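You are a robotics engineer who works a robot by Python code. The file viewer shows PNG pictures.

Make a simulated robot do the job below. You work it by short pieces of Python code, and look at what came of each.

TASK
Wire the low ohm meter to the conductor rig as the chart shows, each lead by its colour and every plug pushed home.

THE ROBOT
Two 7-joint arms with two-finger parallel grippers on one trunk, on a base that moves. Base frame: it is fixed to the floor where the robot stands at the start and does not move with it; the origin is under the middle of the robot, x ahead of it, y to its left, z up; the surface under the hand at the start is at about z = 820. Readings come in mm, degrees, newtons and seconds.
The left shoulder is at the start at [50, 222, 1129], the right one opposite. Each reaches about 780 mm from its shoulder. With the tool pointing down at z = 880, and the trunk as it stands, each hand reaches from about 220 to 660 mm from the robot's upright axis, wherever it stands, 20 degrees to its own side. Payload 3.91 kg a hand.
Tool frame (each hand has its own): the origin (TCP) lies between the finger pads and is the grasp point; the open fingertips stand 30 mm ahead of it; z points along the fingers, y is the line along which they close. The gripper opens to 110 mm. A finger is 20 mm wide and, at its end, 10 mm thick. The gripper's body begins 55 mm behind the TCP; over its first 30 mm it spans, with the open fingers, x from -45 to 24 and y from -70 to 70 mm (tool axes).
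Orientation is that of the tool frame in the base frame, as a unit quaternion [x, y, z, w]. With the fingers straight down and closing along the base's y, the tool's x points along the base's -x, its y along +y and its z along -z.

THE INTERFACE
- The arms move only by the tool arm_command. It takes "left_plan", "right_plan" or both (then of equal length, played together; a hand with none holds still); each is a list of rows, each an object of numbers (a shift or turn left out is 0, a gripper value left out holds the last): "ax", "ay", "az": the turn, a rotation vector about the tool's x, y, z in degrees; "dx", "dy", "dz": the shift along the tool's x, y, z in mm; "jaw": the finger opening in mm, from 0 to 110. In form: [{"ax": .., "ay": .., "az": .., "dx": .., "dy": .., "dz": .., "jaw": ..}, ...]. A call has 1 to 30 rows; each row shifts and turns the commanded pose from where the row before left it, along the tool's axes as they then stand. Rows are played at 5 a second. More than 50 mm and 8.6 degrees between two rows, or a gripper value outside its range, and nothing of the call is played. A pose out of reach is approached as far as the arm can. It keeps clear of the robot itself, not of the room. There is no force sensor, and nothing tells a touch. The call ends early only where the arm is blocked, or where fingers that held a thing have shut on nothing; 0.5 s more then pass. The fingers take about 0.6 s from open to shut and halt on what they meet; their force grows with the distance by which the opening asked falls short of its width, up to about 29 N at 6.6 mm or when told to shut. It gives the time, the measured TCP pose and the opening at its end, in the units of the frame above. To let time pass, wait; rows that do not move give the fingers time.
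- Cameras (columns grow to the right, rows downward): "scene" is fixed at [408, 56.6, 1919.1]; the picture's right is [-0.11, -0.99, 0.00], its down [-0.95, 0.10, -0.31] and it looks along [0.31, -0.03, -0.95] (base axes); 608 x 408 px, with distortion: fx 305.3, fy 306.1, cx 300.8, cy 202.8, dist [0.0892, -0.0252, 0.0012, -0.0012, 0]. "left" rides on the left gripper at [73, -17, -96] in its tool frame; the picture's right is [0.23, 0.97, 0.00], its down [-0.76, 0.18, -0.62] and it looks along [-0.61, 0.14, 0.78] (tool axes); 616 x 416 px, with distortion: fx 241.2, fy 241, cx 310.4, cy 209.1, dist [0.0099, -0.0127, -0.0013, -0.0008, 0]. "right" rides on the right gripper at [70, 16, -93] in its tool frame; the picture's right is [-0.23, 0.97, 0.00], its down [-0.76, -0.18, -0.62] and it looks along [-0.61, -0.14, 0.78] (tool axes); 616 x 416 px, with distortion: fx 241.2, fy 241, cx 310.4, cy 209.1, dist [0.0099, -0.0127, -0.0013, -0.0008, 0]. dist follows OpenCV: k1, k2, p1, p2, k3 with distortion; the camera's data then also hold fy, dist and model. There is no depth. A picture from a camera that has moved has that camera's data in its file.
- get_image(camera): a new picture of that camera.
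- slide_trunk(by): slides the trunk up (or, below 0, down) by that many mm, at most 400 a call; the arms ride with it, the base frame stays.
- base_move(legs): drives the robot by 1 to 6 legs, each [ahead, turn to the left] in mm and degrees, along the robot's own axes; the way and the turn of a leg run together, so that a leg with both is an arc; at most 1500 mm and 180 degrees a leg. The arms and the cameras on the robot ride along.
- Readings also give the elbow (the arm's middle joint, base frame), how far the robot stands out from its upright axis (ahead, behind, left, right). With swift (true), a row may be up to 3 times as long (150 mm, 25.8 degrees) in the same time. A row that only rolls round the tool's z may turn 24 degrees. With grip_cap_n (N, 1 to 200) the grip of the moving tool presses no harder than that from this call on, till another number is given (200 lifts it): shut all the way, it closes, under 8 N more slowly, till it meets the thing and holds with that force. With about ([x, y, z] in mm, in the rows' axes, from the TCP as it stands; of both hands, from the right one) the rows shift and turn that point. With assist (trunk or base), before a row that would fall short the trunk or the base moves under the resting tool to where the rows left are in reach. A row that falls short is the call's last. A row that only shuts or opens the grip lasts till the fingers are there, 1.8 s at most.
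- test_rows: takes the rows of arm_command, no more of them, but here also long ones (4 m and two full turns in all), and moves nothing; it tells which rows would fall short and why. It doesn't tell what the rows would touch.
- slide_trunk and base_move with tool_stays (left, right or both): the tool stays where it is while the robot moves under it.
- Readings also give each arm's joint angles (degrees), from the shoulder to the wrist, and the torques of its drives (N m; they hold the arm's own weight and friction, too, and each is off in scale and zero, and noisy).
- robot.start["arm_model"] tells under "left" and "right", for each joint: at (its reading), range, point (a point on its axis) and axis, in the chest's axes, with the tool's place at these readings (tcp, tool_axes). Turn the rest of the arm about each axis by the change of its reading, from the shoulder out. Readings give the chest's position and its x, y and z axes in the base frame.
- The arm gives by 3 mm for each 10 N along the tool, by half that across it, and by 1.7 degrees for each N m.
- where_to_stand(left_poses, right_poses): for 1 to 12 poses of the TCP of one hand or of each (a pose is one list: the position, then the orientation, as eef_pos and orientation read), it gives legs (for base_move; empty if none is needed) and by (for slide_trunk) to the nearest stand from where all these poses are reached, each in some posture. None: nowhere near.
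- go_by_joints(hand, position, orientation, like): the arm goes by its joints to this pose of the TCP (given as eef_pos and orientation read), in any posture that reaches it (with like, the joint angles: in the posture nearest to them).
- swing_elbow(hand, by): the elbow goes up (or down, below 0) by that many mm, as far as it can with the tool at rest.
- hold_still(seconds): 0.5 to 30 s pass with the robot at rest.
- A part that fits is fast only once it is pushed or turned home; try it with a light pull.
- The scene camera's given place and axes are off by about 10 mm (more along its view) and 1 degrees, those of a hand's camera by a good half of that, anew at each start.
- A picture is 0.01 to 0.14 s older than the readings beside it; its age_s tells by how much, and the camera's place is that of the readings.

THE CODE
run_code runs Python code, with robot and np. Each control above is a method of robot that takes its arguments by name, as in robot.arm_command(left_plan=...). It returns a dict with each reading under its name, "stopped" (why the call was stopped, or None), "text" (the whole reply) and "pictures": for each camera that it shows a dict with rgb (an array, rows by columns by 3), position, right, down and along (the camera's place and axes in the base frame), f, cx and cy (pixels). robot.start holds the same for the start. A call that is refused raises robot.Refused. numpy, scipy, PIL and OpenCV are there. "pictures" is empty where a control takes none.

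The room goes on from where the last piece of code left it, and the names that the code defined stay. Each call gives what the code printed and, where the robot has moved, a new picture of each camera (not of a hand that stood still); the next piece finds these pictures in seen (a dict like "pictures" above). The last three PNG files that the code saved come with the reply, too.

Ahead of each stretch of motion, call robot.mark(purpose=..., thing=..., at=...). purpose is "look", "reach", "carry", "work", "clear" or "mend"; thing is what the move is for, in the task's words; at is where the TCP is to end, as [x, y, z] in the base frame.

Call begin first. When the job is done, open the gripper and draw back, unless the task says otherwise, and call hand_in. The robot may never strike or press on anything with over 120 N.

Request:
begin()

```text
The code runs in /workdir/runs/start0.
t: 0.0
left_eef_pos: [240.0, 142.6, 1201.8]
left_orientation: [-0.001, 1.0, -0.001, 0.001]
left_gripper_width: 110.2
left_joint angles: [136.3, 43.8, -80.8, 118.4, -39.0, 106.3, -94.5]
left_joint torques: [9.51, -2.73, 3.99, -2.94, -0.02, 0.01, 0.04]
left_elbow: [203.5, 413.1, 1295.5]
right_eef_pos: [390.8, -99.4, 1149.4]
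right_orientation: [0.001, 1.0, 0.0, -0.001]
right_gripper_width: 110.1
right_joint angles: [125.2, 30.2, -94.6, 96.7, -58.2, 99.5, -112.0]
right_joint torques: [11.04, -0.23, 6.09, -2.7, 0.0, -0.05, -0.06]
right_elbow: [267.5, -356.2, 1279.1]
trunk travel left (down, up): [-371.0, 112.0]
robot x, y, heading: [-0.6, -1.4, 0.0]
stands out: [436.0, 293.0, 477.0, 416.0]
chest position: [-0.8, -0.2, 1129.3]
chest axes: [[1.0, 0.0, 0.0], [0.0, 1.0, 0.0], [0.0, 0.0, 1.0]]
at 0 s; pictures: scene, right, left
```

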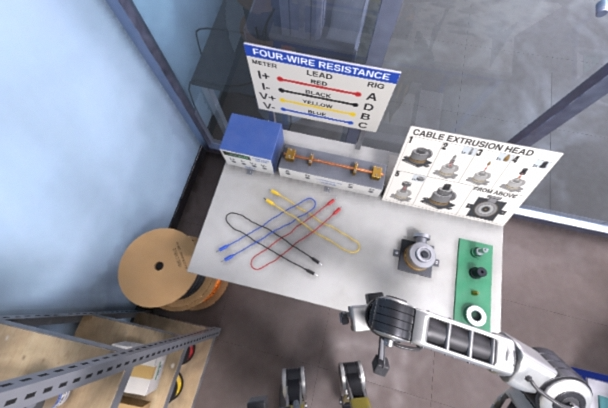

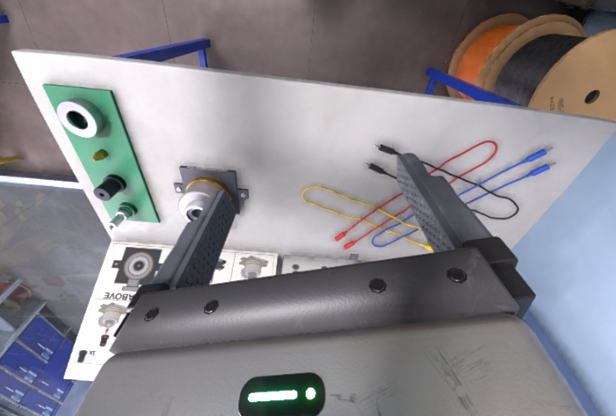

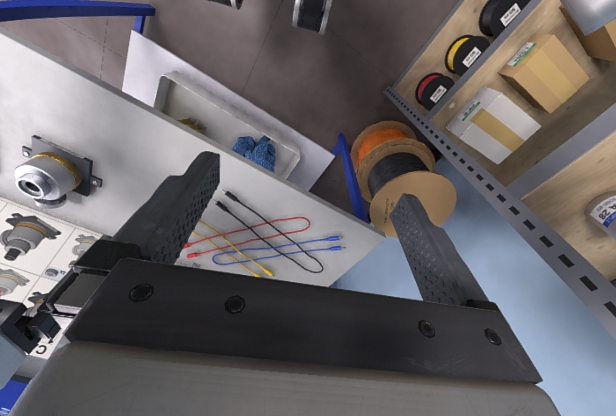

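```python
import numpy as np, cv2
from PIL import Image
S=robot.start
print(S.keys())
for k,v in S.items():
    if k not in('pictures','text'): print(k,v)
for c,p in S['pictures'].items():
    print(c,{k:v for k,v in p.items() if k!='rgb'})
def crop(p,x0,y0,x1,y1,s,name):
    im=p['rgb'] if isinstance(p,dict) else p
    Image.fromarray(im[y0:y1,x0:x1]).resize(((x1-x0)*s,(y1-y0)*s),Image.BICUBIC).save(name)
crop(S['pictures']['scene'],200,30,420,210,5,'a.png')
crop(S['pictures']['scene'],200,170,380,300,6,'b.png')
crop(S['pictures']['right'],280,120,580,290,4,'c.png')
```

```text
dict_keys(['stopped', 'text', 't', 'left_eef_pos', 'left_orientation', 'left_gripper_width', 'left_joint angles', 'left_joint torques', 'left_elbow', 'right_eef_pos', 'right_orientation', 'right_gripper_width', 'right_joint angles', 'right_joint torques', 'right_elbow', 'trunk travel left (down, up)', 'robot x, y, heading', 'stands out', 'chest position', 'chest axes', 'pictures', 'arm_model'])
stopped None
t 0.0
left_eef_pos [240.0, 142.6, 1201.8]
left_orientation [-0.001, 1.0, -0.001, 0.001]
left_gripper_width 110.2
left_joint angles [136.3, 43.8, -80.8, 118.4, -39.0, 106.3, -94.5]
left_joint torques [9.51, -2.73, 3.99, -2.94, -0.02, 0.01, 0.04]
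left_elbow [203.5, 413.1, 1295.5]
right_eef_pos [390.8, -99.4, 1149.4]
right_orientation [0.001, 1.0, 0.0, -0.001]
right_gripper_width 110.1
right_joint angles [125.2, 30.2, -94.6, 96.7, -58.2, 99.5, -112.0]
right_joint torques [11.04, -0.23, 6.09, -2.7, 0.0, -0.05, -0.06]
right_elbow [267.5, -356.2, 1279.1]
trunk travel left (down, up) [-371.0, 112.0]
robot x, y, heading [-0.6, -1.4, 0.0]
stands out [436.0, 293.0, 477.0, 416.0]
chest position [-0.8, -0.2, 1129.3]
chest axes [[1.0, 0.0, 0.0], [0.0, 1.0, 0.0], [0.0, 0.0, 1.0]]
arm_model {'left': {'at': [136.27, 43.81, -80.83, 118.43, -38.98, 106.32, -94.48], 'range': [[-66.0, 170.0], [-23.0, 147.0], [-147.0, 147.0], [2.0, 144.0], [-164.0, 164.0], [-115.0, 115.0], [-172.0, 172.0]], 'point': [[50.0, 157.8, 0.0], [50.0, 222.2, 0.0], [94.5, 284.0, 46.6], [205.6, 414.0, 167.3], [224.8, 331.3, 208.3], [239.9, 144.0, 263.7], [239.9, 143.9, 208.7]], 'axis': [[0.0, -1.0, 0.0], [-0.7226, 0.0, 0.6912], [-0.4988, -0.6922, -0.5215], [0.7897, -0.115, -0.6027], [-0.0767, 0.9561, -0.2829], [0.9968, 0.0802, 0.0008], [-0.001, 0.002, 1.0]], 'slides': [False, False, False, False, False, False, False], 'tcp': [240.1, 143.7, 73.7], 'tool_axes': [[-1.0, -0.0021, -0.001], [-0.0021, 1.0, -0.002], [0.001, -0.002, -1.0]]}, 'right': {'at': [125.18, 30.24, -94.57, 96.66, -58.16, 99.46, -112.03], 'range': [[-66.0, 170.0], [-23.0, 147.0], [-147.0, 147.0], [2.0, 144.0], [-164.0, 164.0], [-115.0, 115.0], [-172.0, 172.0]], 'point': [[50.0, -157.8, 0.0], [50.0, -222.2, 0.0], [113.0, -267.2, 44.4], [269.3, -354.9, 152.6], [318.6, -278.7, 178.2], [391.3, -99.7, 210.5], [391.3, -99.7, 155.5]], 'axis': [[0.0, -1.0, 0.0], [0.5762, 0.0, -0.8173], [0.7061, -0.5036, 0.4978], [-0.5416, 0.0688, 0.8378], [0.3712, 0.9138, 0.1649], [-0.9265, 0.3764, -0.0002], [0.0004,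 0.0003, -1.0]], 'slides': [False, False, False, False, False, False, False], 'tcp': [391.3, -99.6, 20.5], 'tool_axes': [[-1.0, 0.0015, -0.0004], [0.0015, 1.0, 0.0003], [0.0004, 0.0003, -1.0]]}}
scene {'position': array([ 408. ,   56.6, 1919.1]), 'right': array([-0.1056, -0.9944,  0.    ]), 'down': array([-0.9453,  0.1004, -0.3104]), 'along': array([ 0.3086, -0.0328, -0.9506]), 'f': 305.3, 'cx': 300.8, 'cy': 202.8, 'fy': 306.1, 'dist': array([ 0.0892, -0.0252,  0.0012, -0.0012,  0.    ]), 'model': 'radial', 'age_s': 0.088}
right {'position': array([ 320.9,  -83. , 1241.5]), 'right': array([2.283e-01, 9.736e-01, 3.000e-04]), 'down': array([ 0.7617, -0.1789,  0.6227]), 'along': array([ 0.6064, -0.1419, -0.7824]), 'f': 241.2, 'cx': 310.4, 'cy': 209.1, 'fy': 241.0, 'dist': array([ 0.0099, -0.0127, -0.0013, -0.0008,  0.    ]), 'model': 'radial', 'age_s': 0.07}
left {'position': array([ 167.2,  126.5, 1296.9]), 'right': array([-0.2289,  0.9735, -0.0023]), 'down': array([0.7609, 0.1804, 0.6232]), 'along': array([ 0.6071,  0.1409, -0.782 ]), 'f': 241.2, 'cx': 310.4, 'cy': 209.1, 'fy': 241.0, 'dist': array([ 0.0099, -0.0127, -0.0013, -0.0008,  0.    ]), 'model': 'radial', 'age_s': 0.096}
at 0 s; pictures: a.png, b.png, c.png
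```

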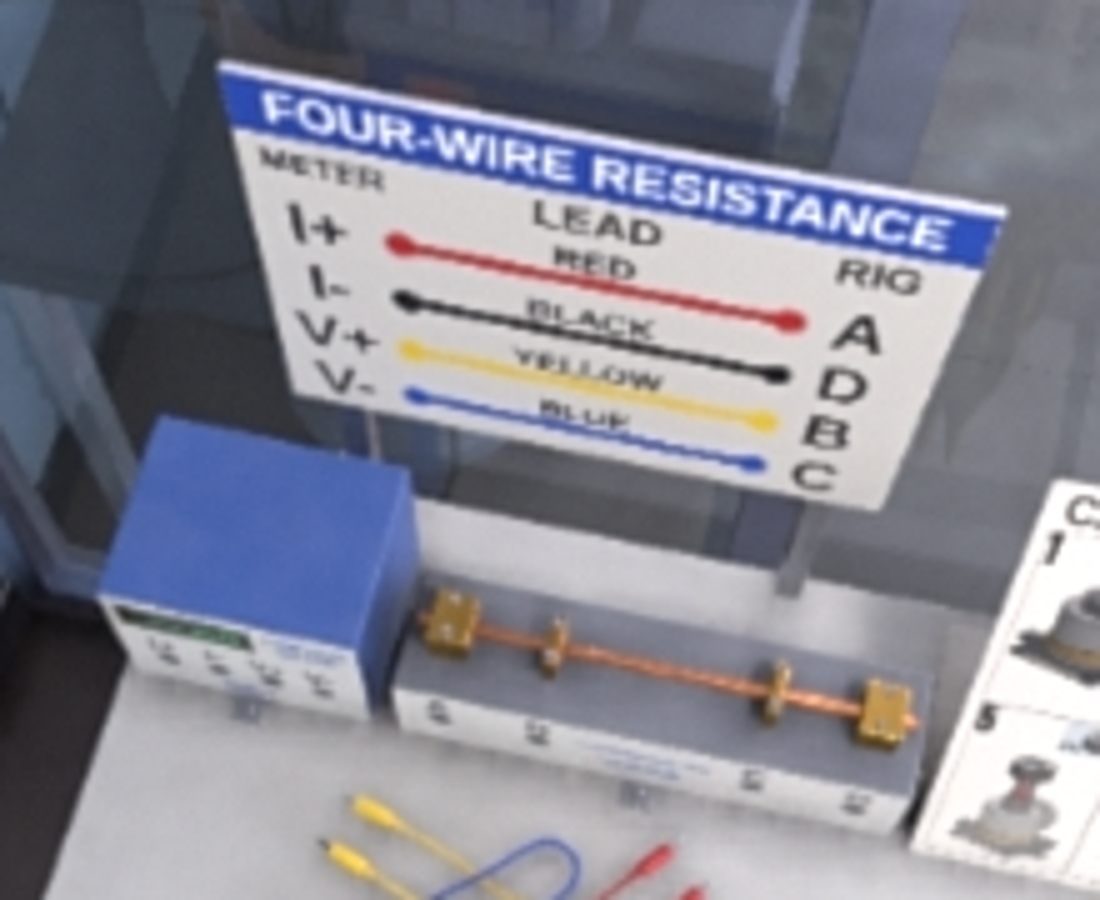

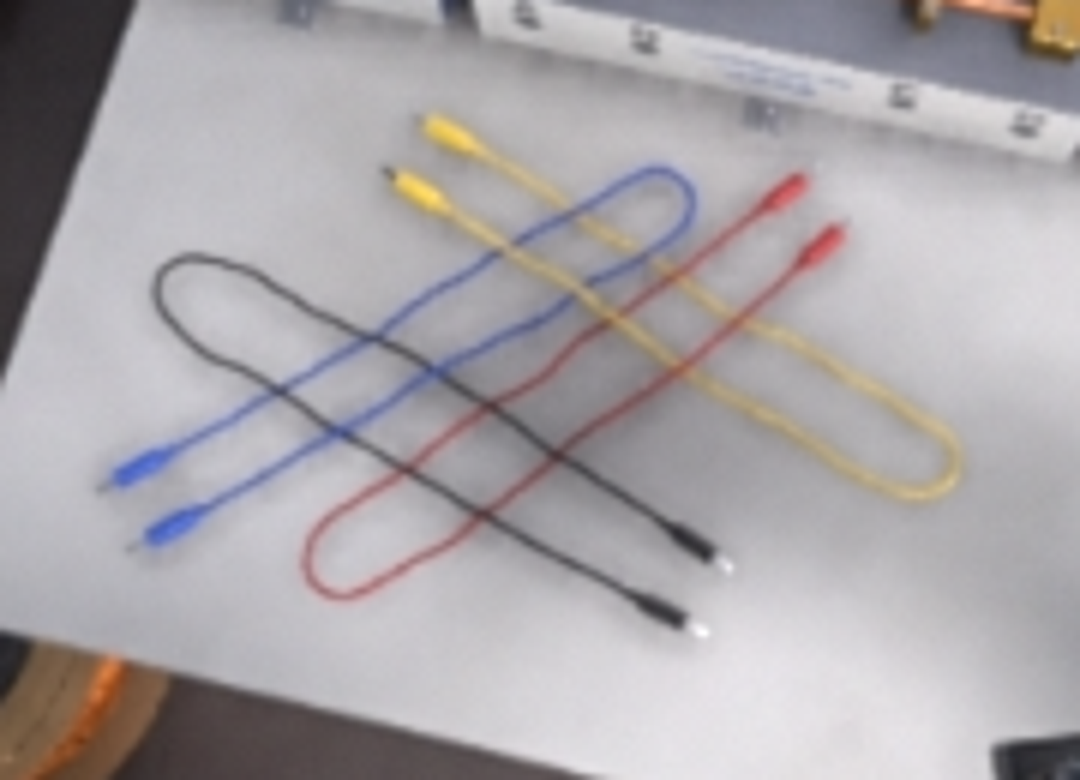

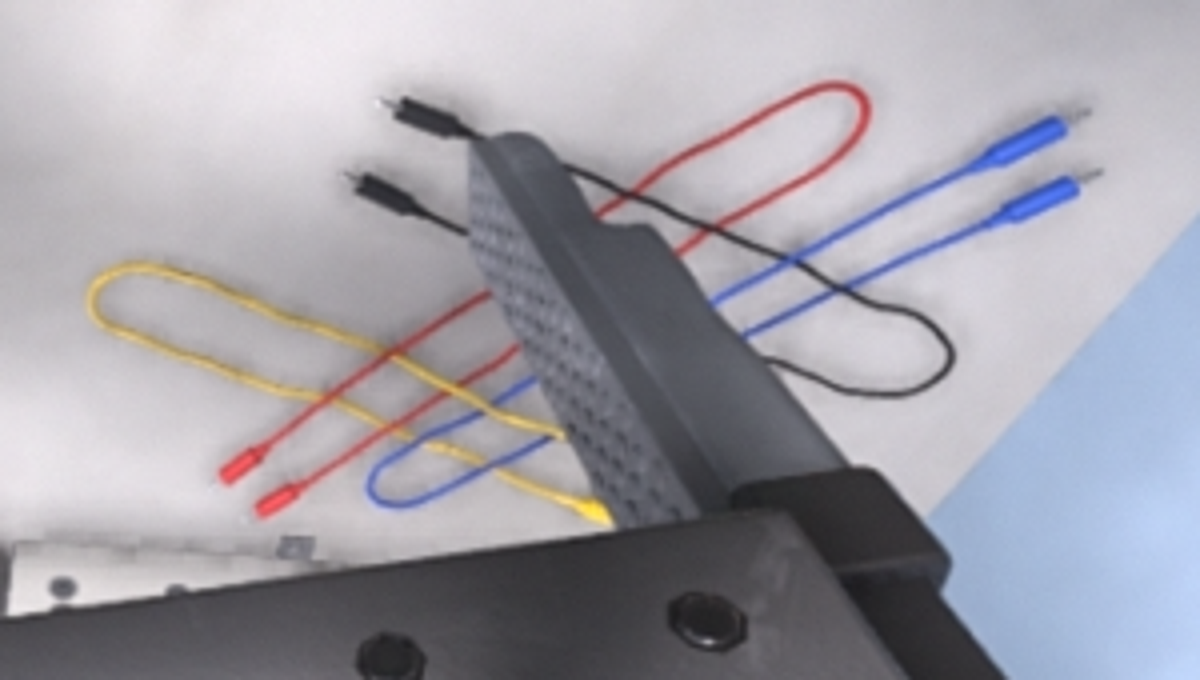

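```python
from scipy.spatial.transform import Rotation as Rot
def ray(p,u,v):
    K=np.array([[p['f'],0,p['cx']],[0,p['fy'],p['cy']],[0,0,1]])
    x,y=cv2.undistortPoints(np.array([[[u,v]]],float),K,np.array(p['dist']))[0,0]
    d=x*np.array(p['right'])+y*np.array(p['down'])+np.array(p['along'])
    return np.array(p['position'],float),d/np.linalg.norm(d)
def onz(p,u,v,z):
    o,d=ray(p,u,v); return o+d*(z-o[2])/d[2]
def proj(p,X):
    X=np.atleast_2d(np.array(X,float))-p['position']
    C=np.stack([X@p['right'],X@p['down'],X@p['along']],1)
    K=np.array([[p['f'],0,p['cx']],[0,p['fy'],p['cy']],[0,0,1]])
    return cv2.projectPoints(C,np.zeros(3),np.zeros(3),K,np.array(p['dist']))[0][:,0]
def tri(obs):
    A=np.zeros((3,3));b=np.zeros(3);R=[]
    for p,u,v in obs:
        o,d=ray(p,u,v);M=np.eye(3)-np.outer(d,d);A+=M;b+=M@o;R.append((M,o))
    X=np.linalg.solve(A,b)
    return X,[round(float(np.linalg.norm(M@(X-o))),1) for M,o in R]
np.set_printoptions(precision=1,suppress=True)
P=S['pictures'];sc=P['scene'];rr=P['right'];ll=P['left']
def cs(x,y,x0,y0,s): return (x0+(x+.5)/s-.5,y0+(y+.5)/s-.5)
B=lambda x,y:cs(x,y,200,170,6)
A_=lambda x,y:cs(x,y,200,30,5)
C_=lambda x,y:cs(x,y,280,120,4)
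pl={'blue1':(B(140,468),C_(1040,199)),'blue2':(B(172,527),C_(1028,141)),'blk1':(B(692,541),C_(385,193)),'blk2':(B(660,610),C_(425,116)),'red1':(B(787,191),C_(277,501)),'red2':(B(822,247),C_(240,466))}
for k,(a,b) in pl.items(): print(k,tri([(sc,*a),(rr,*b)]),onz(sc,*a,826),onz(rr,*b,826))
for k,a in {'y1':B(448,133),'y2':B(418,190),'meterBR':A_(368,718),'meterBL':A_(133,670),'rigBL':A_(402,728),'rigBR':A_(893,833),'tblNL':(188,270),'tblFL':(222,167)}.items(): print(k,onz(sc,*a,820))
crop(ll,170,170,360,290,6,'a.png')
crop(sc,170,100,530,360,3,'b.png')
```

```text
blue1 (array([634.1, 302.6, 832.9]), [13.0, 13.0]) [625.7 312.7 826. ] [649.4 300.5 826. ]
blue2 (array([597.5, 284.6, 835.1]), [13.1, 13.1]) [588.8 294.9 826. ] [614.  284.2 826. ]
blk1 (array([545.4, -12.3, 865.2]), [6.8, 6.8]) [547.4  -8.5 826. ] [572.6 -11.6 826. ]
blk2 (array([511.5,   8.2, 864.1]), [9.4, 9.4]) [510.1  14.8 826. ] [536.6   8.8 826. ]
red1 (array([748.2, -90.4, 851.5]), [0.0, 0.0]) [756.4 -94.  826. ] [776.2 -90.9 826. ]
red2 (array([ 709.1, -106.3,  856.9]), [0.4, 0.4]) [ 717.8 -110.6  826. ] [ 740.5 -108.6  826. ]
y1 [819.7 115.1 820. ]
y2 [783.6 136.9 820. ]
meterBR [896.8 113.  820. ]
meterBL [956.3 292.6 820. ]
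rigBL [885.6  87.4 820. ]
rigBR [ 760.  -276.3  820. ]
tblNL [562.5 434.7 820. ]
tblFL [943.4 309.3 820. ]
at 0 s; pictures: a.png, b.png
```

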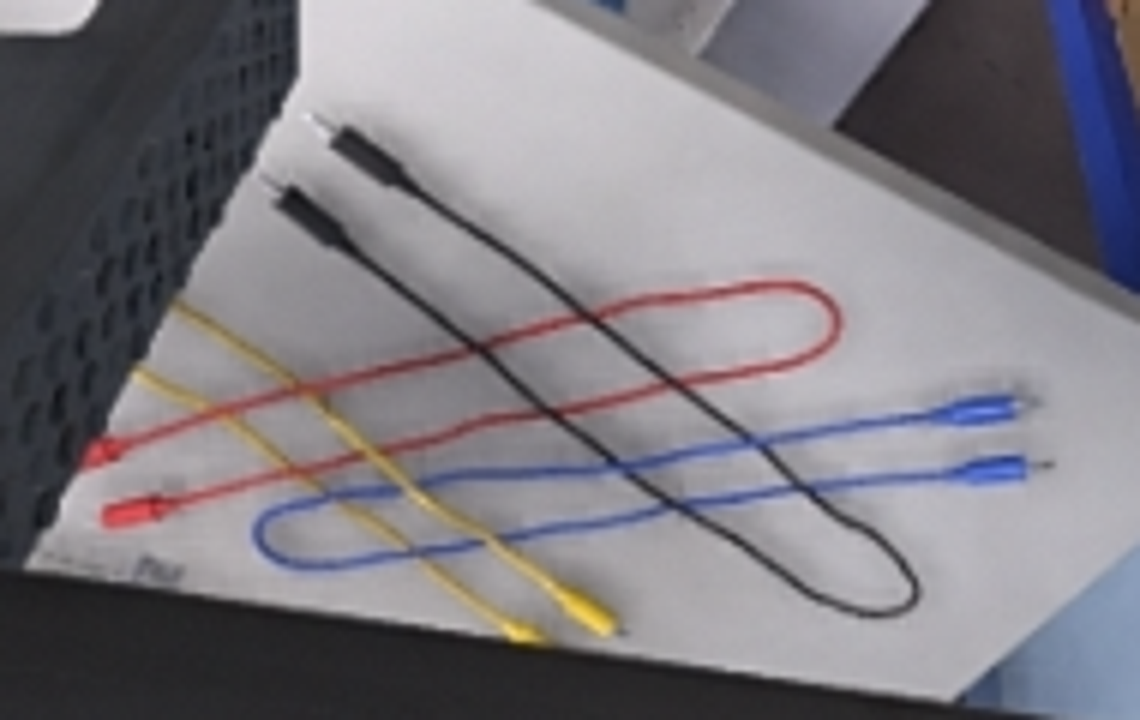

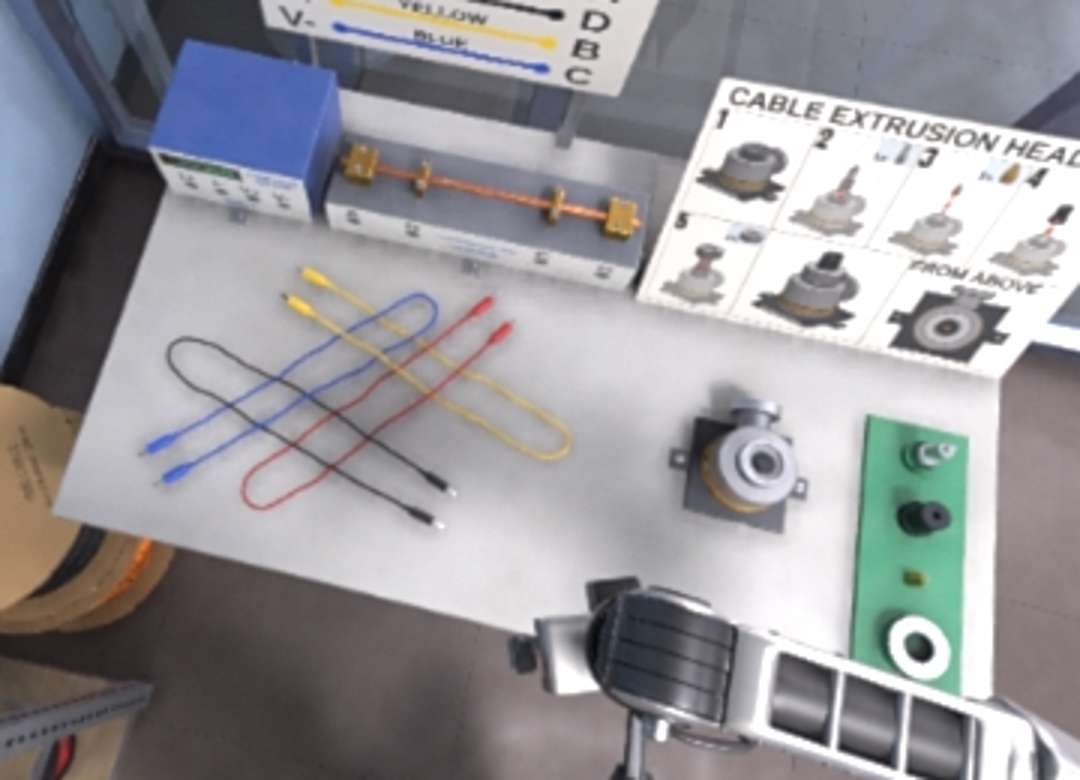

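```python
def avg(cam,n=6):
    ps=[robot.get_image(camera=cam)['pictures'][cam] for i in range(n)]
    p=dict(ps[-1]); st=np.stack([q['rgb'].astype(float) for q in ps]); p['rgb']=st.mean(0).round().astype(np.uint8); p['sd']=st.std(0).mean(); return p
r=robot.get_image(camera='scene'); print(r['text'])
sc=avg('scene');rr=avg('right');ll=avg('left');print(sc['sd'],rr['sd'],ll['sd'])
print(robot.get_image(camera='left')['text'])
crop(sc,0,200,420,408,3,'a.png')
crop(ll,0,0,616,300,2,'b.png')
crop(rr,0,0,616,300,2,'c.png')
```

```text
taken
0.7646515419811765 4.792092051876517 2.4805745117548677
taken
at 0 s; pictures: a.png, b.png, c.png
```

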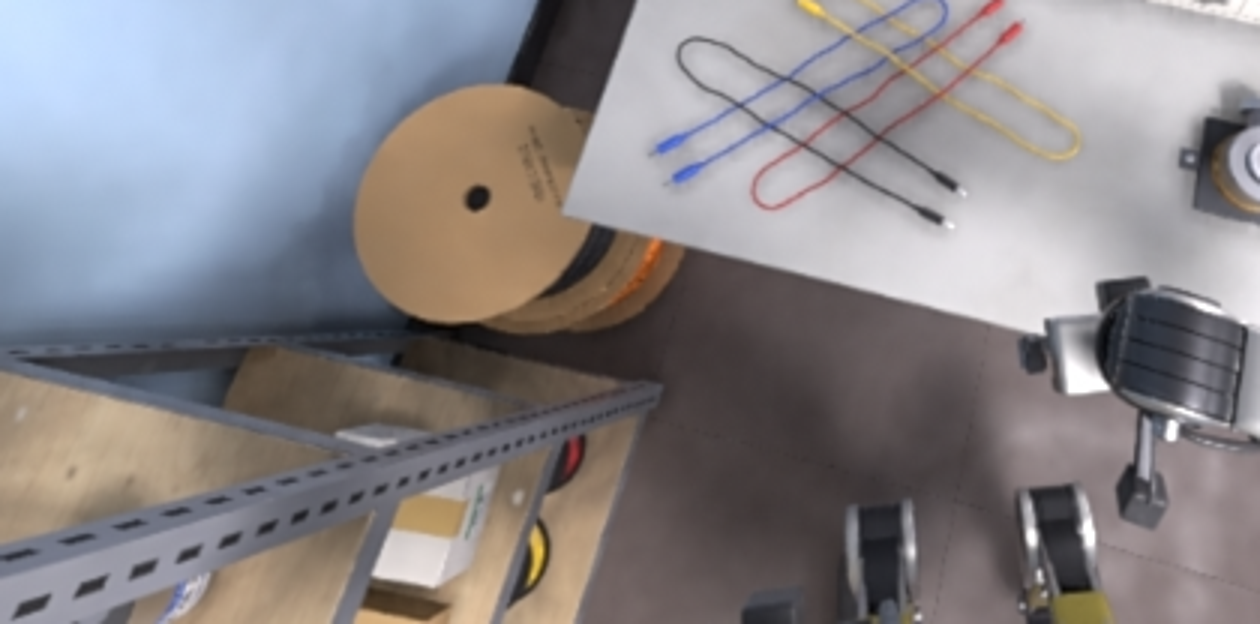

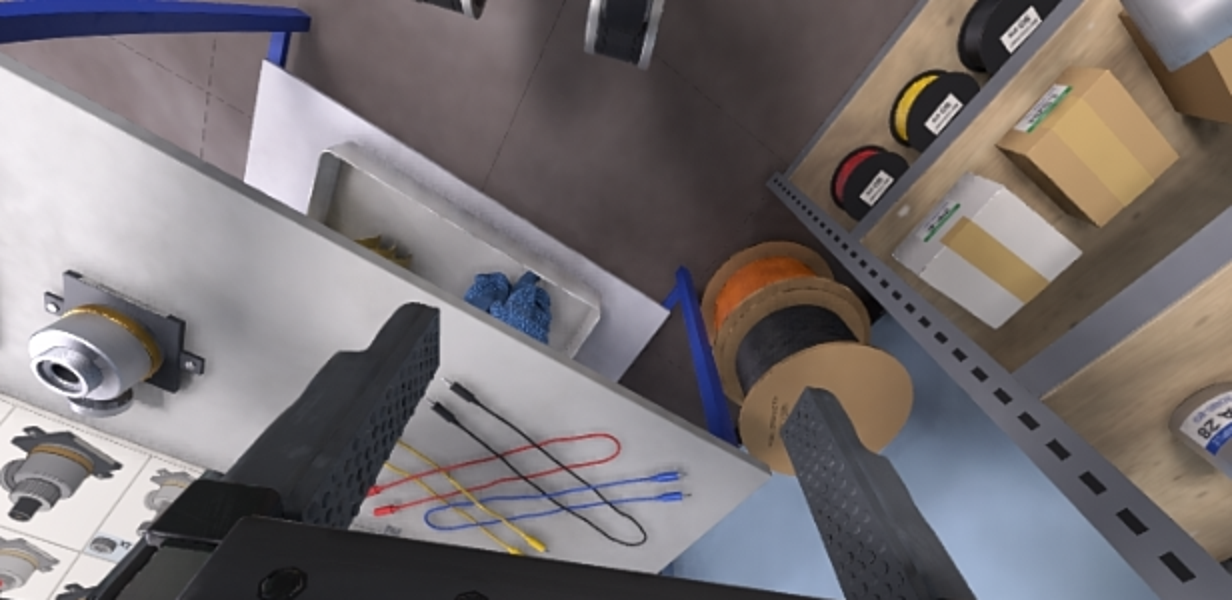

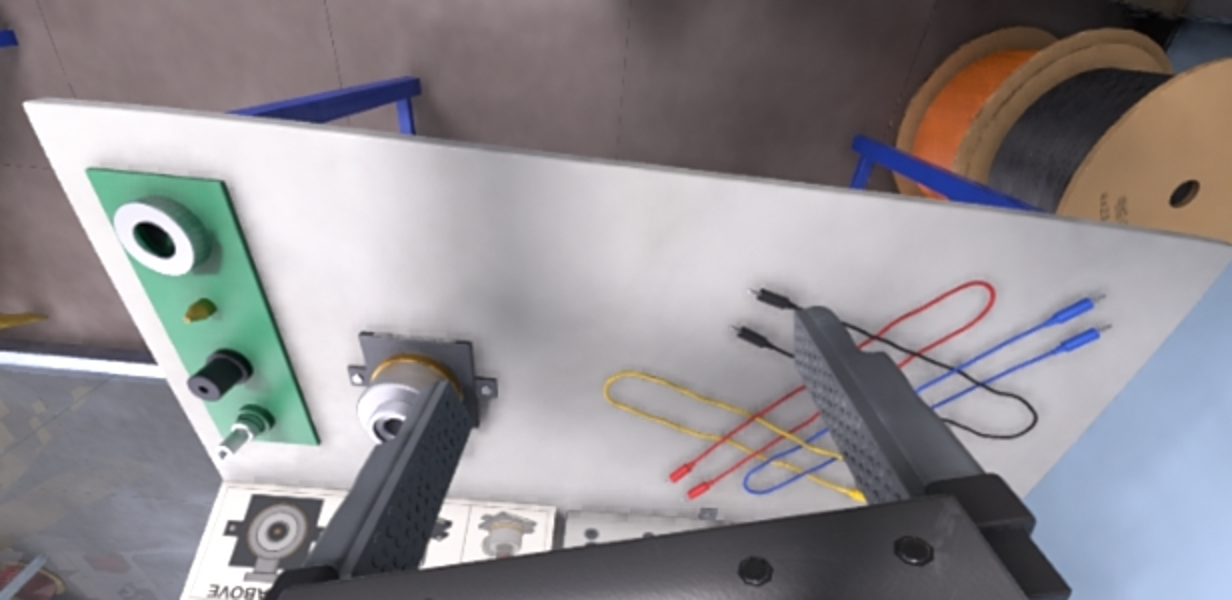

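```python
from scipy.optimize import least_squares
L2=lambda x,y:cs(x,y,0,0,2)
S3=lambda x,y:cs(x,y,0,200,3)
L6=lambda x,y:cs(x,y,170,170,6)
Sb=lambda x,y:cs(x,y,170,100,3)
obs={'blue1':{'s':B(140,468),'r':C_(1040,199),'l':L6(996,468)},
'blue2':{'s':B(172,527),'r':C_(1028,141),'l':L6(980,410)},
'blk1':{'s':B(692,541),'r':C_(385,193),'l':L6(312,217)},
'blk2':{'s':B(660,610),'r':C_(425,116),'l':L6(368,157)},
'red1':{'s':B(787,191),'r':C_(277,501),'l':L6(132,512)},
'y2':{'s':B(418,190),'l':L6(590,613)},
'tblNL':{'s':S3(564,213),'l':L2(769,474)},
'scrL':{'s':Sb(678,459),'r':L2(486,389),'l':L2(191,366)},
'scrR':{'s':Sb(801,488),'r':L2(358,378),'l':L2(52,305)},
'tab':{'s':B(762,115),'r':C_(294,548),'l':L6(160,572)},
'hole':{'s':S3(477,198),'r':L2(1185,193)},
'rack':{'s':S3(661,386),'l':L2(768,182)},
'greenFL':{'s':Sb(868,415),'r':L2(318,443)},
'brass':{'s':Sb(914,578),'r':L2(200,310)},
'legL':{'r':L2(858,139),'l':L2(683,268)},
'legR':{'r':L2(419,80),'l':L2(310,15)},
}
def adj(p,d):
    q=dict(p);Rm=Rot.from_rotvec(np.radians(d[3:])).as_matrix()
    q['position']=p['position']+d[:3]
    for k in('right','down','along'):q[k]=Rm@p[k]
    return q
cams={'s':sc,'r':rr,'l':ll};names=list(obs)
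X0=np.array([tri([(cams[c],*uv) for c,uv in obs[n].items()])[0] for n in names])
def res(x):
    cc={c:adj(cams[c],x[6*i:6*i+6]) for i,c in enumerate('srl')};X=x[18:].reshape(-1,3);r=[]
    for n,Xi in zip(names,X):
        for c,uv in obs[n].items(): r+=list((proj(cc[c],Xi)[0]-uv)/(0.5 if n[:3] not in('leg','rac') else 1.5))
    r+=list(x[:3]/8)+list(x[3:6]/.8)+list(x[6:9]/4)+list(x[9:12]/.45)+list(x[12:15]/4)+list(x[15:18]/.45)
    zs=X[:6,2]; r+=list((zs-zs.mean())/.5)+[(X[6,2]+6-zs.mean())/1,(X[9,2]+3-zs.mean())/2]
    return np.array(r)
sol=least_squares(res,np.r_[np.zeros(18),X0.ravel()]);x=sol.x
print(sol.cost);np.set_printoptions(precision=2,suppress=True);print(x[:18].reshape(3,6))
for n,Xi in zip(names,x[18:].reshape(-1,3)):print(n,Xi)
cc={c:adj(cams[c],x[6*i:6*i+6]) for i,c in enumerate('srl')}
scd=x[:6].copy()
for z in (50,100,200): print('wheel',z,onz(cc['s'],*S3(880,503),z),onz(cc['s'],*S3(1052,487),z),onz(cc['l'],*L2(617,60),z))
print('rack',onz(cc['s'],*S3(575,622),80),onz(cc['s'],*S3(648,410),80))
for k,a in {'y1':B(448,133),'meterBR':A_(368,718),'meterBL':A_(133,670),'rigBL':A_(402,728),'rigBR':A_(893,833),'edge':S3(1030,330)}.items(): print(k,onz(cc['s'],*a,820))
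for z in (150,250,350):print('shelf',onz(cc['l'],*L2(265,61),z),onz(cc['l'],*L2(669,312),z))
```

```text
12.987980080576575
[[11.47 -7.68 -0.02  0.4  -1.32  0.29]
 [-1.79  2.23  3.85 -0.4  -0.01 -0.27]
 [-1.07 -0.31 -3.85 -0.13  0.12  0.24]]
blue1 [668.68 320.79 802.77]
blue2 [630.9  302.78 802.92]
blk1 [587.67  -9.09 802.77]
blk2 [549.56  13.14 802.76]
red1 [804.23 -95.43 802.83]
y2 [830.45 140.98 802.84]
tblNL [599.12 447.09 796.63]
scrL [ 584.94 -301.55  806.02]
scrR [ 539.97 -436.99  801.5 ]
tab [859.38 -88.21 798.25]
hole [687.52 690.22 480.29]
rack [ 379.67  577.31 -141.11]
greenFL [ 617.25 -540.4   799.47]
brass [ 428.13 -528.9   816.76]
legL [ 647.85  423.43 -100.95]
legR [ 292.52 -559.52 -100.13]
wheel 50 [152.91 134.85  50.  ] [ 147.89 -174.01   50.  ] [208.84 122.56  50.  ]
wheel 100 [160.04 132.55 100.  ] [ 155.15 -168.05  100.  ] [207.12 122.7  100.  ]
wheel 200 [174.3  127.95 200.  ] [ 169.68 -156.12  200.  ] [203.69 122.99 200.  ]
rack [ 44.32 655.06  80.  ] [347.94 538.64  80.  ]
y1 [860.06 117.87 820.  ]
meterBR [938.71 116.29 820.  ]
meterBL [999.36 298.79 820.  ]
rigBL [927.35  90.29 820.  ]
rigBR [ 800.42 -276.2   820.  ]
edge [412.49 -82.65 820.  ]
shelf [ 361.64 -531.24  150.  ] [679.14 370.46 150.  ]
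shelf [ 344.53 -473.72  250.  ] [634.26 349.09 250.  ]
shelf [ 327.43 -416.21  350.  ] [589.37 327.72 350.  ]
at 0 s; pictures: none, as the robot has not moved
```

```python
def res2(x):
    X=x[18:].reshape(-1,3)
    return np.r_[res(x),[X[names.index(n),2]/10 for n in('legL','legR','rack')],(X[6,2]-820)/4]
sol=least_squares(res2,np.r_[np.zeros(18),X0.ravel()]);x=sol.x
print(sol.cost);print(x[:18].reshape(3,6))
cc={c:adj(cams[c],x[6*i:6*i+6]) for i,c in enumerate('srl')}
for n,Xi in zip(names,x[18:].reshape(-1,3)):print(n,Xi,{c:proj(cc[c],Xi)[0]-uv for c,uv in obs[n].items()})
scd=x[:6].copy()
for z in (50,100,200): print('wheel',z,onz(cc['s'],*S3(880,503),z),onz(cc['s'],*S3(1052,487),z),onz(cc['l'],*L2(617,60),z))
print('rack',onz(cc['s'],*S3(575,622),80),onz(cc['s'],*S3(648,410),80))
for k,a in {'y1':B(448,133),'meterBR':A_(368,718),'meterBL':A_(133,670),'rigBL':A_(402,728),'rigBR':A_(893,833),'edge':S3(1030,330)}.items(): print(k,onz(cc['s'],*a,820))
crop(sc,210,110,400,205,6,'a.png');crop(ll,170,170,360,290,6,'b.png');crop(rr,280,170,440,280,7,'c.png')
```

```text
17.901254488380275
[[ 12.22  -7.23 -12.14   0.33  -1.06   0.35]
 [ -3.3    4.03   9.63  -0.29  -0.04  -0.22]
 [  0.25  -2.22  -2.11  -0.2   -0.17   0.18]]
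blue1 [656.98 312.01 822.1 ] {'s': array([ 0.11, -0.28]), 'r': array([ 0.13, -0.14]), 'l': array([-0.13, -0.04])}
blue2 [620.29 294.49 822.25] {'s': array([-0.09, -0.3 ]), 'r': array([-0.29, -0.15]), 'l': array([ 0.39, -0.1 ])}
blk1 [578.4   -8.2  822.04] {'s': array([0.  , 0.28]), 'r': array([0.16, 0.16]), 'l': array([-0.17,  0.03])}
blk2 [541.39  13.36 822.02] {'s': array([0.4 , 0.19]), 'r': array([0.4 , 0.17]), 'l': array([-0.19, -0.08])}
red1 [788.78 -92.01 822.15] {'s': array([-0.12,  0.04]), 'r': array([-0.3 ,  0.15]), 'l': array([ 0.27, -0.11])}
y2 [814.26 137.45 822.18] {'s': array([ 0.04, -0.27]), 'l': array([ 0.11, -0.33])}
tblNL [589.33 434.14 816.14] {'s': array([0.16, 0.21]), 'l': array([0.07, 0.29])}
scrL [ 576.76 -292.88  823.42] {'s': array([-0.11, -0.05]), 'r': array([0.22, 0.21]), 'l': array([-0.17, -0.33])}
scrR [ 533.21 -425.02  818.53] {'s': array([-0.63, -0.37]), 'r': array([-0.81, -0.3 ]), 'l': array([0.22, 0.31])}
tab [842.37 -85.02 817.71] {'s': array([0.29, 0.11]), 'r': array([ 0.48, -0.06]), 'l': array([-0.34,  0.17])}
hole [673.21 667.76 513.36] {'s': array([-0.04,  0.09]), 'r': array([-0.02,  0.05])}
rack [370.31 532.99  -1.35] {'s': array([-0.4 ,  1.02]), 'l': array([-0.68,  0.66])}
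greenFL [ 608.84 -526.15  815.72] {'s': array([-0.01, -0.01]), 'r': array([-0.01, -0.  ])}
brass [ 424.69 -516.21  831.41] {'s': array([0.12, 0.18]), 'r': array([0.09, 0.07])}
legL [623.84 395.19  -1.16] {'r': array([ 0.44, -0.23]), 'l': array([-0.69,  0.14])}
legR [ 292.81 -518.92   -1.4 ] {'r': array([ 0.31, -0.62]), 'l': array([-0.56,  0.52])}
wheel 50 [146.86 131.95  50.  ] [ 142.11 -175.15   50.  ] [216.48 119.19  50.  ]
wheel 100 [154.22 129.73 100.  ] [ 149.59 -169.11  100.  ] [214.51 119.4  100.  ]
wheel 200 [168.94 125.28 200.  ] [ 164.57 -157.02  200.  ] [210.58 119.81 200.  ]
rack [ 38.63 648.89  80.  ] [340.55 533.16  80.  ]
y1 [850.23 116.35 820.  ]
meterBR [927.7  114.85 820.  ]
meterBL [987.11 294.89 820.  ]
rigBL [916.56  89.18 820.  ]
rigBR [ 792.01 -272.94  820.  ]
edge [408.59 -82.29 820.  ]
at 0 s; pictures: a.png, b.png, c.png
```

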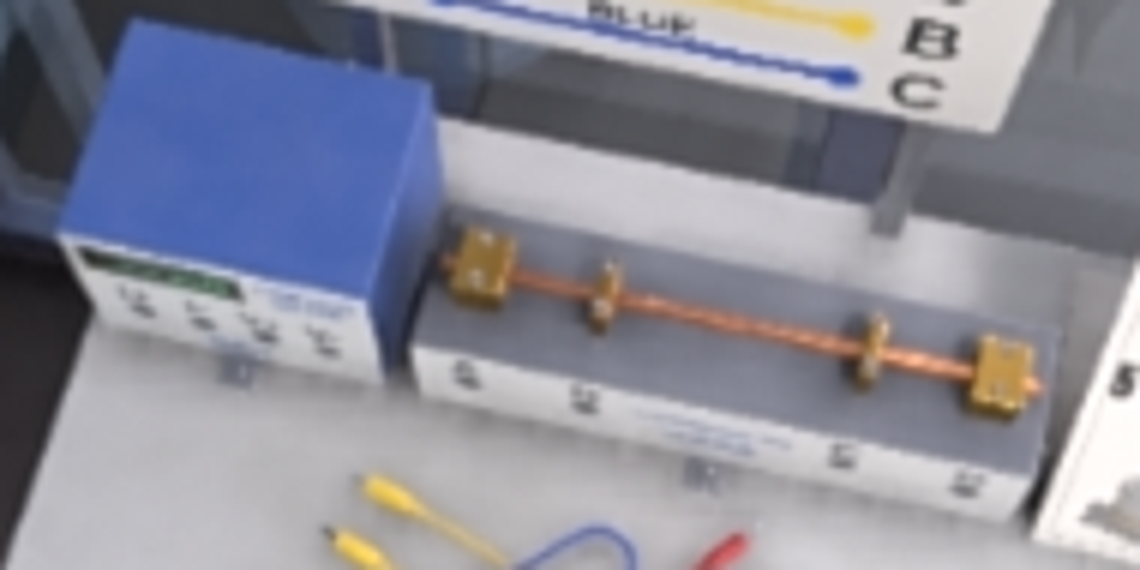

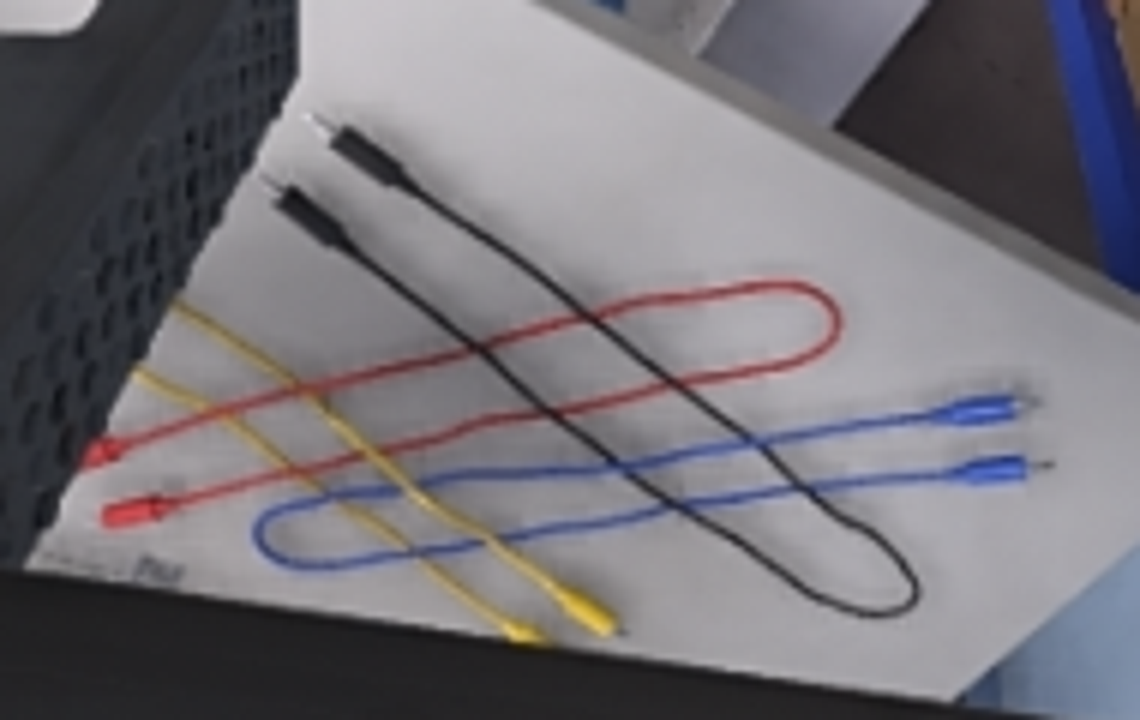

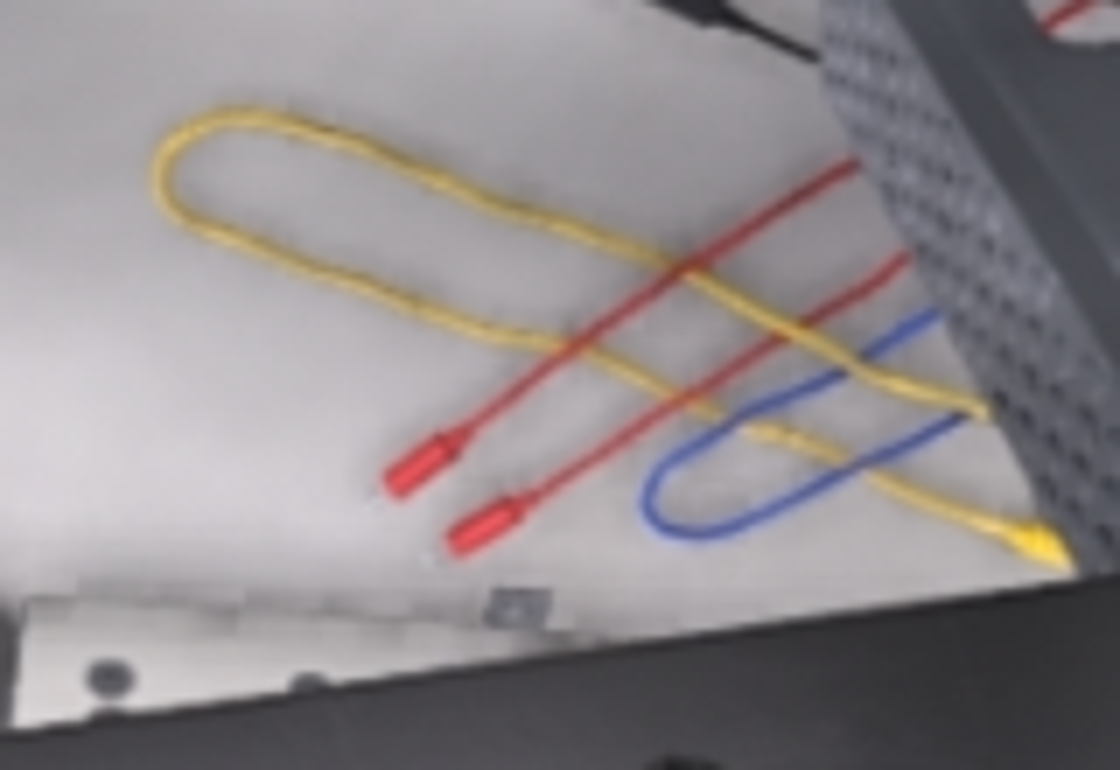

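```python
SC=lambda p:adj(p,scd)
s1=SC(sc)
TH=np.radians(-19.0);U=np.array([np.cos(TH),np.sin(TH),0]);V=np.array([-np.sin(TH),np.cos(TH),0]);Z=np.array([0,0,1.])
uvz=lambda X:np.array([X@U,X@V,X[2]]); W=lambda u,v,z:u*U+v*V+z*Z
def onu(p,a,b,u):
    o,d=ray(p,a,b);return o+d*(u-o@U)/(d@U)
A6=lambda x,y:cs(x,y,210,110,6)
for k,a in {'mBR':(383,384),'mBL':(103,322),'rBL':(422,396),'rBR':(1012,521)}.items(): print(k,uvz(onz(s1,*A6(*a),816)))
for k,a in {'m1':(143,309),'m2':(204,322),'m3':(266,335),'m4':(328,349),'A':(470,382),'B':(587,406),'C':(843,462),'D':(964,490),'mTR':(367,303),'mTL':(60,233),'rTL':(412,348),'rTR':(1035,478)}.items(): print(k,uvz(onu(s1,*A6(*a),840)))
im=cv2.resize(sc['rgb'][270:400,325:455],None,fx=7,fy=7,interpolation=cv2.INTER_CUBIC)
Rr=Rot.from_quat(S['right_orientation']).as_matrix();pr=np.array(S['right_eef_pos'])
for t,c in [((0,0,0),(255,0,0)),((70,16,-93),(0,255,0)),((-45,70,-55),(255,255,0)),((24,70,-55),(255,255,0)),((-45,70,-85),(255,0,255)),((24,70,-85),(255,0,255)),((0,60,30),(0,255,255)),((0,0,-190),(0,0,255))]:
    q=(proj(s1,pr+Rr@np.array(t))[0]-[325,270]+.5)*7;cv2.circle(im,tuple(int(a) for a in q),5,c,-1)
Image.fromarray(im).save('a.png')
def Rtool(head,tilt,mode='A'):
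    h=np.radians(head);t=np.radians(tilt);f=np.array([np.cos(h),np.sin(h),0])
    z=f*np.sin(t)-Z*np.cos(t);x=-(f*np.cos(t)+Z*np.sin(t))
    if mode=='B':x=-x
    return np.stack([x,np.cross(z,x),z],1)
def pose(p,R):return [float(a) for a in list(p)+list(Rot.from_matrix(R).as_quat())]
Ri=Rtool(-19,25)
r=robot.where_to_stand(left_poses=[pose(W(810,v,885),Ri) for v in (565,445)],right_poses=[pose(W(810,v,875),Ri) for v in (340,35)]);print(r['text'])
r=robot.where_to_stand(left_poses=[pose(W(810,v,885),Ri) for v in (565,445,265)],right_poses=[pose(W(810,v,875),Ri) for v in (110,35)]);print(r['text'])
```

```text
mBR [840.07 410.21 816.  ]
mBL [840.95 600.1  816.  ]
rBL [837.62 383.37 816.  ]
rBR [838.58  -1.2  816.  ]
m1 [840.   564.26 852.8 ]
m2 [840.   524.   853.14]
m3 [840.   483.14 853.78]
m4 [840.   442.62 852.83]
A [840.   350.19 849.09]
B [840.   274.36 850.75]
C [840.   111.33 848.52]
D [840.    35.32 844.94]
mTR [840.   408.9  931.09]
mTL [840.   596.23 936.42]
rTL [840.   385.43 881.47]
rTR [840.     1.27 884.34]
legs: None
by: None
legs: [[225.0, 0.0], [0.0, -15.0]]
by: -100.0
at 0 s; pictures: scene, a.png
```

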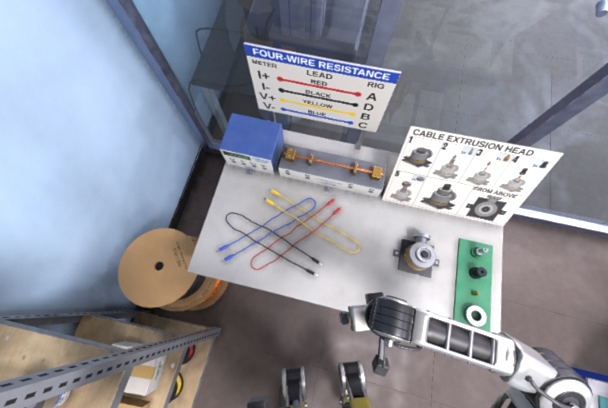

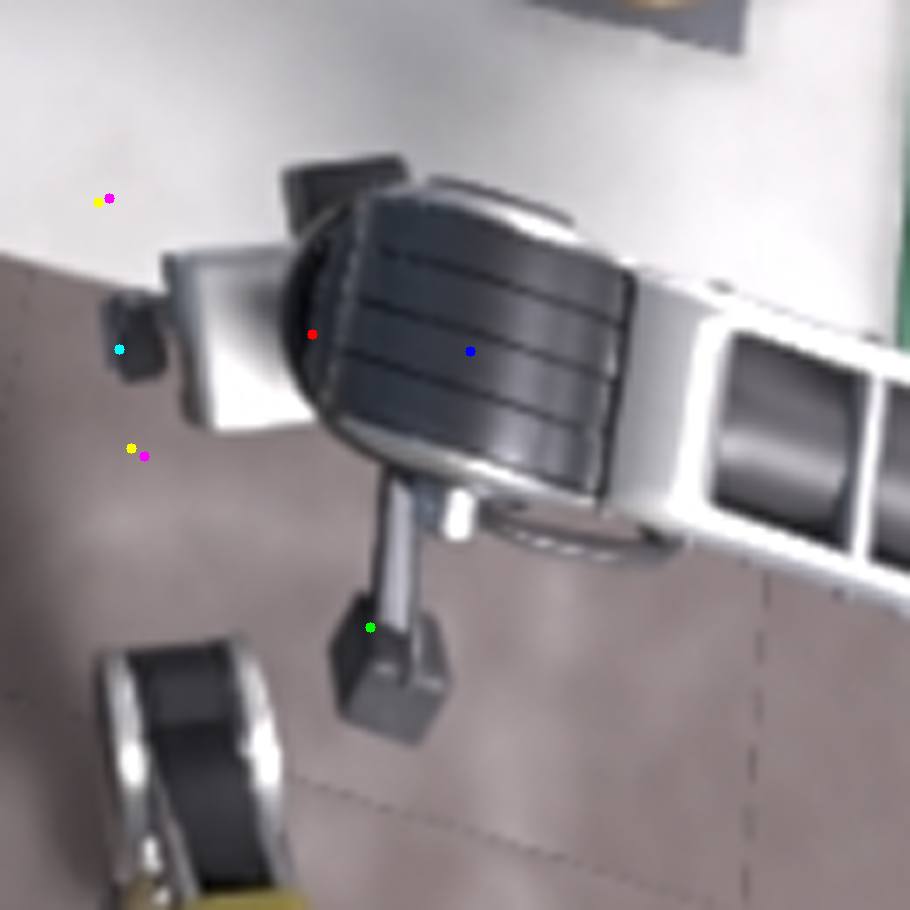

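```python
def tpose(r,h): return np.array(r[h+'_eef_pos']),Rot.from_quat(r[h+'_orientation']).as_matrix()
p0,R0=tpose(S,'left')
outs=[]
for sy,(x0,y0) in ((-1,(160,140)),(1,(370,180))):
    s=7;im=cv2.resize(ll['rgb'][y0:y0+110,x0:x0+85],None,fx=s,fy=s,interpolation=cv2.INTER_CUBIC)
    im=(255*(im/255.)**0.6).astype(np.uint8)
    for xx in(-10,10):
        for yy in(55,65):
            for zz in(30,0,-30):
                q=(proj(ll,p0+R0@np.array([xx,sy*yy,zz]))[0]-[x0,y0]+.5)*s;cv2.circle(im,tuple(int(a) for a in q),3,(255,0,0) if yy==55 else (0,255,0),-1)
    outs.append(im)
Image.fromarray(np.hstack(outs)).save('a.png')
AM=S['arm_model']
def fk(h,q,full=False):
    m=AM[h];R=np.eye(3);t=np.zeros(3);pts=[];ax=[]
    for i in range(7):
        a=np.array(m['axis'][i]);a=a/np.linalg.norm(a);p=np.array(m['point'][i]);pts.append(R@p+t);ax.append(R@a)
        Ri=cv2.Rodrigues(a*np.radians(q[i]-m['at'][i]))[0]
        t=t+R@(p-Ri@p);R=R@Ri
    P=R@np.array(m['tcp'])+t;RR=R@np.array(m['tool_axes']).T
    return (P,RR,np.array(pts),np.array(ax)) if full else (P,RR)
def ik(h,P,R,q0,it=80):
    rg=np.array(AM[h]['range']);q=np.array(q0,float);mid=rg.mean(1);hw=(rg[:,1]-rg[:,0])/2
    for k in range(it):
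        p,r,pts,ax=fk(h,q,True)
        e=np.r_[(P-p)/200,Rot.from_matrix(R@r.T).as_rotvec()]
        J=np.vstack([np.cross(ax,p-pts).T/200,ax.T])
        Jp=J.T@np.linalg.inv(J@J.T+2e-3*np.eye(6));g=-((q-mid)/hw)**7*0.3*(k<it-10)
        dq=Jp@e+(np.eye(7)-Jp@J)@g;n=np.abs(dq).max()
        q=np.clip(q+np.degrees(dq*min(1,.3/n)),rg[:,0],rg[:,1])
    return q,np.linalg.norm(e)*200,np.minimum(q-rg[:,0],rg[:,1]-q).min(),pts[3]
plugs={'y1':(B(418,117),B(475,148)),'y2':(B(388,173),B(447,208)),'r1':(B(805,178),B(763,208)),'r2':(B(842,231),B(800,266)),'k1':(B(728,567),B(668,524)),'k2':(B(703,630),B(635,597)),'b1':(B(100,487),B(170,454)),'b2':(B(130,546),B(202,513))}
PL={}
for k,(a,b) in plugs.items():
    a=onz(s1,*a,822);b=onz(s1,*b,822);d=(a-b)/np.linalg.norm(a-b);PL[k]=(b+d*20,np.degrees(np.arctan2(d[1],d[0])));print(k,uvz(PL[k][0]),PL[k][1])
def evalstand(bx,by,bh,dz,tilt):
    Rb=Rot.from_euler('z',bh,degrees=True).as_matrix();c=np.array([bx,by,1129.3+dz]);q=AM['left']['at']
    for k,v in (('y1',274),('y2',483),('r1',350),('r2',564),('k1',524),('k2',35),('b1',443),('b2',111)):
        for nm,X,hd in ((k,*PL[k]),(v,W(820,v,851),-19)):
            R=Rtool(hd,tilt,'B');q,e,mg,el=ik('left',Rb.T@(X-R@[-5,0,25]-c),Rb.T@R,q if nm!='y1' else [80,50,-60,70,0,50,50])
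            print(nm,q.round(),round(e,1),round(mg),uvz(Rb@el+c).round())
evalstand(235,0,-15,0,40)
```

```text
y1 [765.11 386.38 822.  ] 54.38878990346743
y2 [723.   393.12 822.  ] 52.57795941647731
r1 [776.85 168.74 822.  ] -59.35477883473062
r2 [745.87 139.9  822.  ] -55.5695930477729
k1 [549.28 178.08 822.  ] -131.2514838641208
k2 [507.43 186.52 822.  ] -121.05068040036153
b1 [517.7  509.82 822.  ] 110.32858939830417
b2 [488.91 480.95 822.  ] 109.2621700196916
y1 [  86.   25. -111.   74. -122.   89.  126.] 0.0 26 [ 524.  431. 1101.]
274 [  83.   36. -101.   90. -134.   54.   68.] 0.0 30 [ 495.  477. 1094.]
y2 [  86.   33. -112.   88. -125.   92.  131.] 0.0 23 [ 506.  464. 1106.]
483 [  75.   57.  -89.   79. -114.   40.   28.] 0.0 50 [ 413.  552. 1084.]
r1 [  71.   34.  -89.   90. -118.   42.   19.] 0.0 46 [ 488.  469. 1044.]
350 [  78.   46.  -94.   89. -131.   50.   55.] 0.0 33 [ 458.  516. 1083.]
r2 [  70.   33.  -91.   98. -131.   47.   37.] 0.0 33 [ 491.  463. 1041.]
564 [ 71.  59. -82.  65. -98.  39.   4.] 0.0 63 [ 403.  556. 1076.]
k1 [ 60.  49. -80. 109. -76.  64. -67.] 0.0 35 [ 423.  527. 1028.]
524 [  70.   58.  -81.   73. -108.   41.   16.] 0.0 56 [ 404.  555. 1073.]
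k2 [ 54.  59. -79. 124. -85.  55. -53.] 0.0 20 [ 379.  556. 1033.]
35 [  86.   -5. -107.   64. -128.   61.   82.] 0.0 18 [ 553.  277. 1102.]
b1 [  84.   62. -110.  105. -106.  106.  171.] 0.0 1 [ 393.  566. 1106.]
443 [  76.   55.  -91.   83. -120.   43.   38.] 0.0 44 [ 424.  545. 1085.]
b2 [  78.   64. -104.  114. -107.  110.  172.] 21.7 0 [ 384.  569. 1094.]
111 [  88.    9. -108.   77. -131.   60.   83.] 0.0 32 [ 550.  349. 1110.]
at 0 s; pictures: a.png
```

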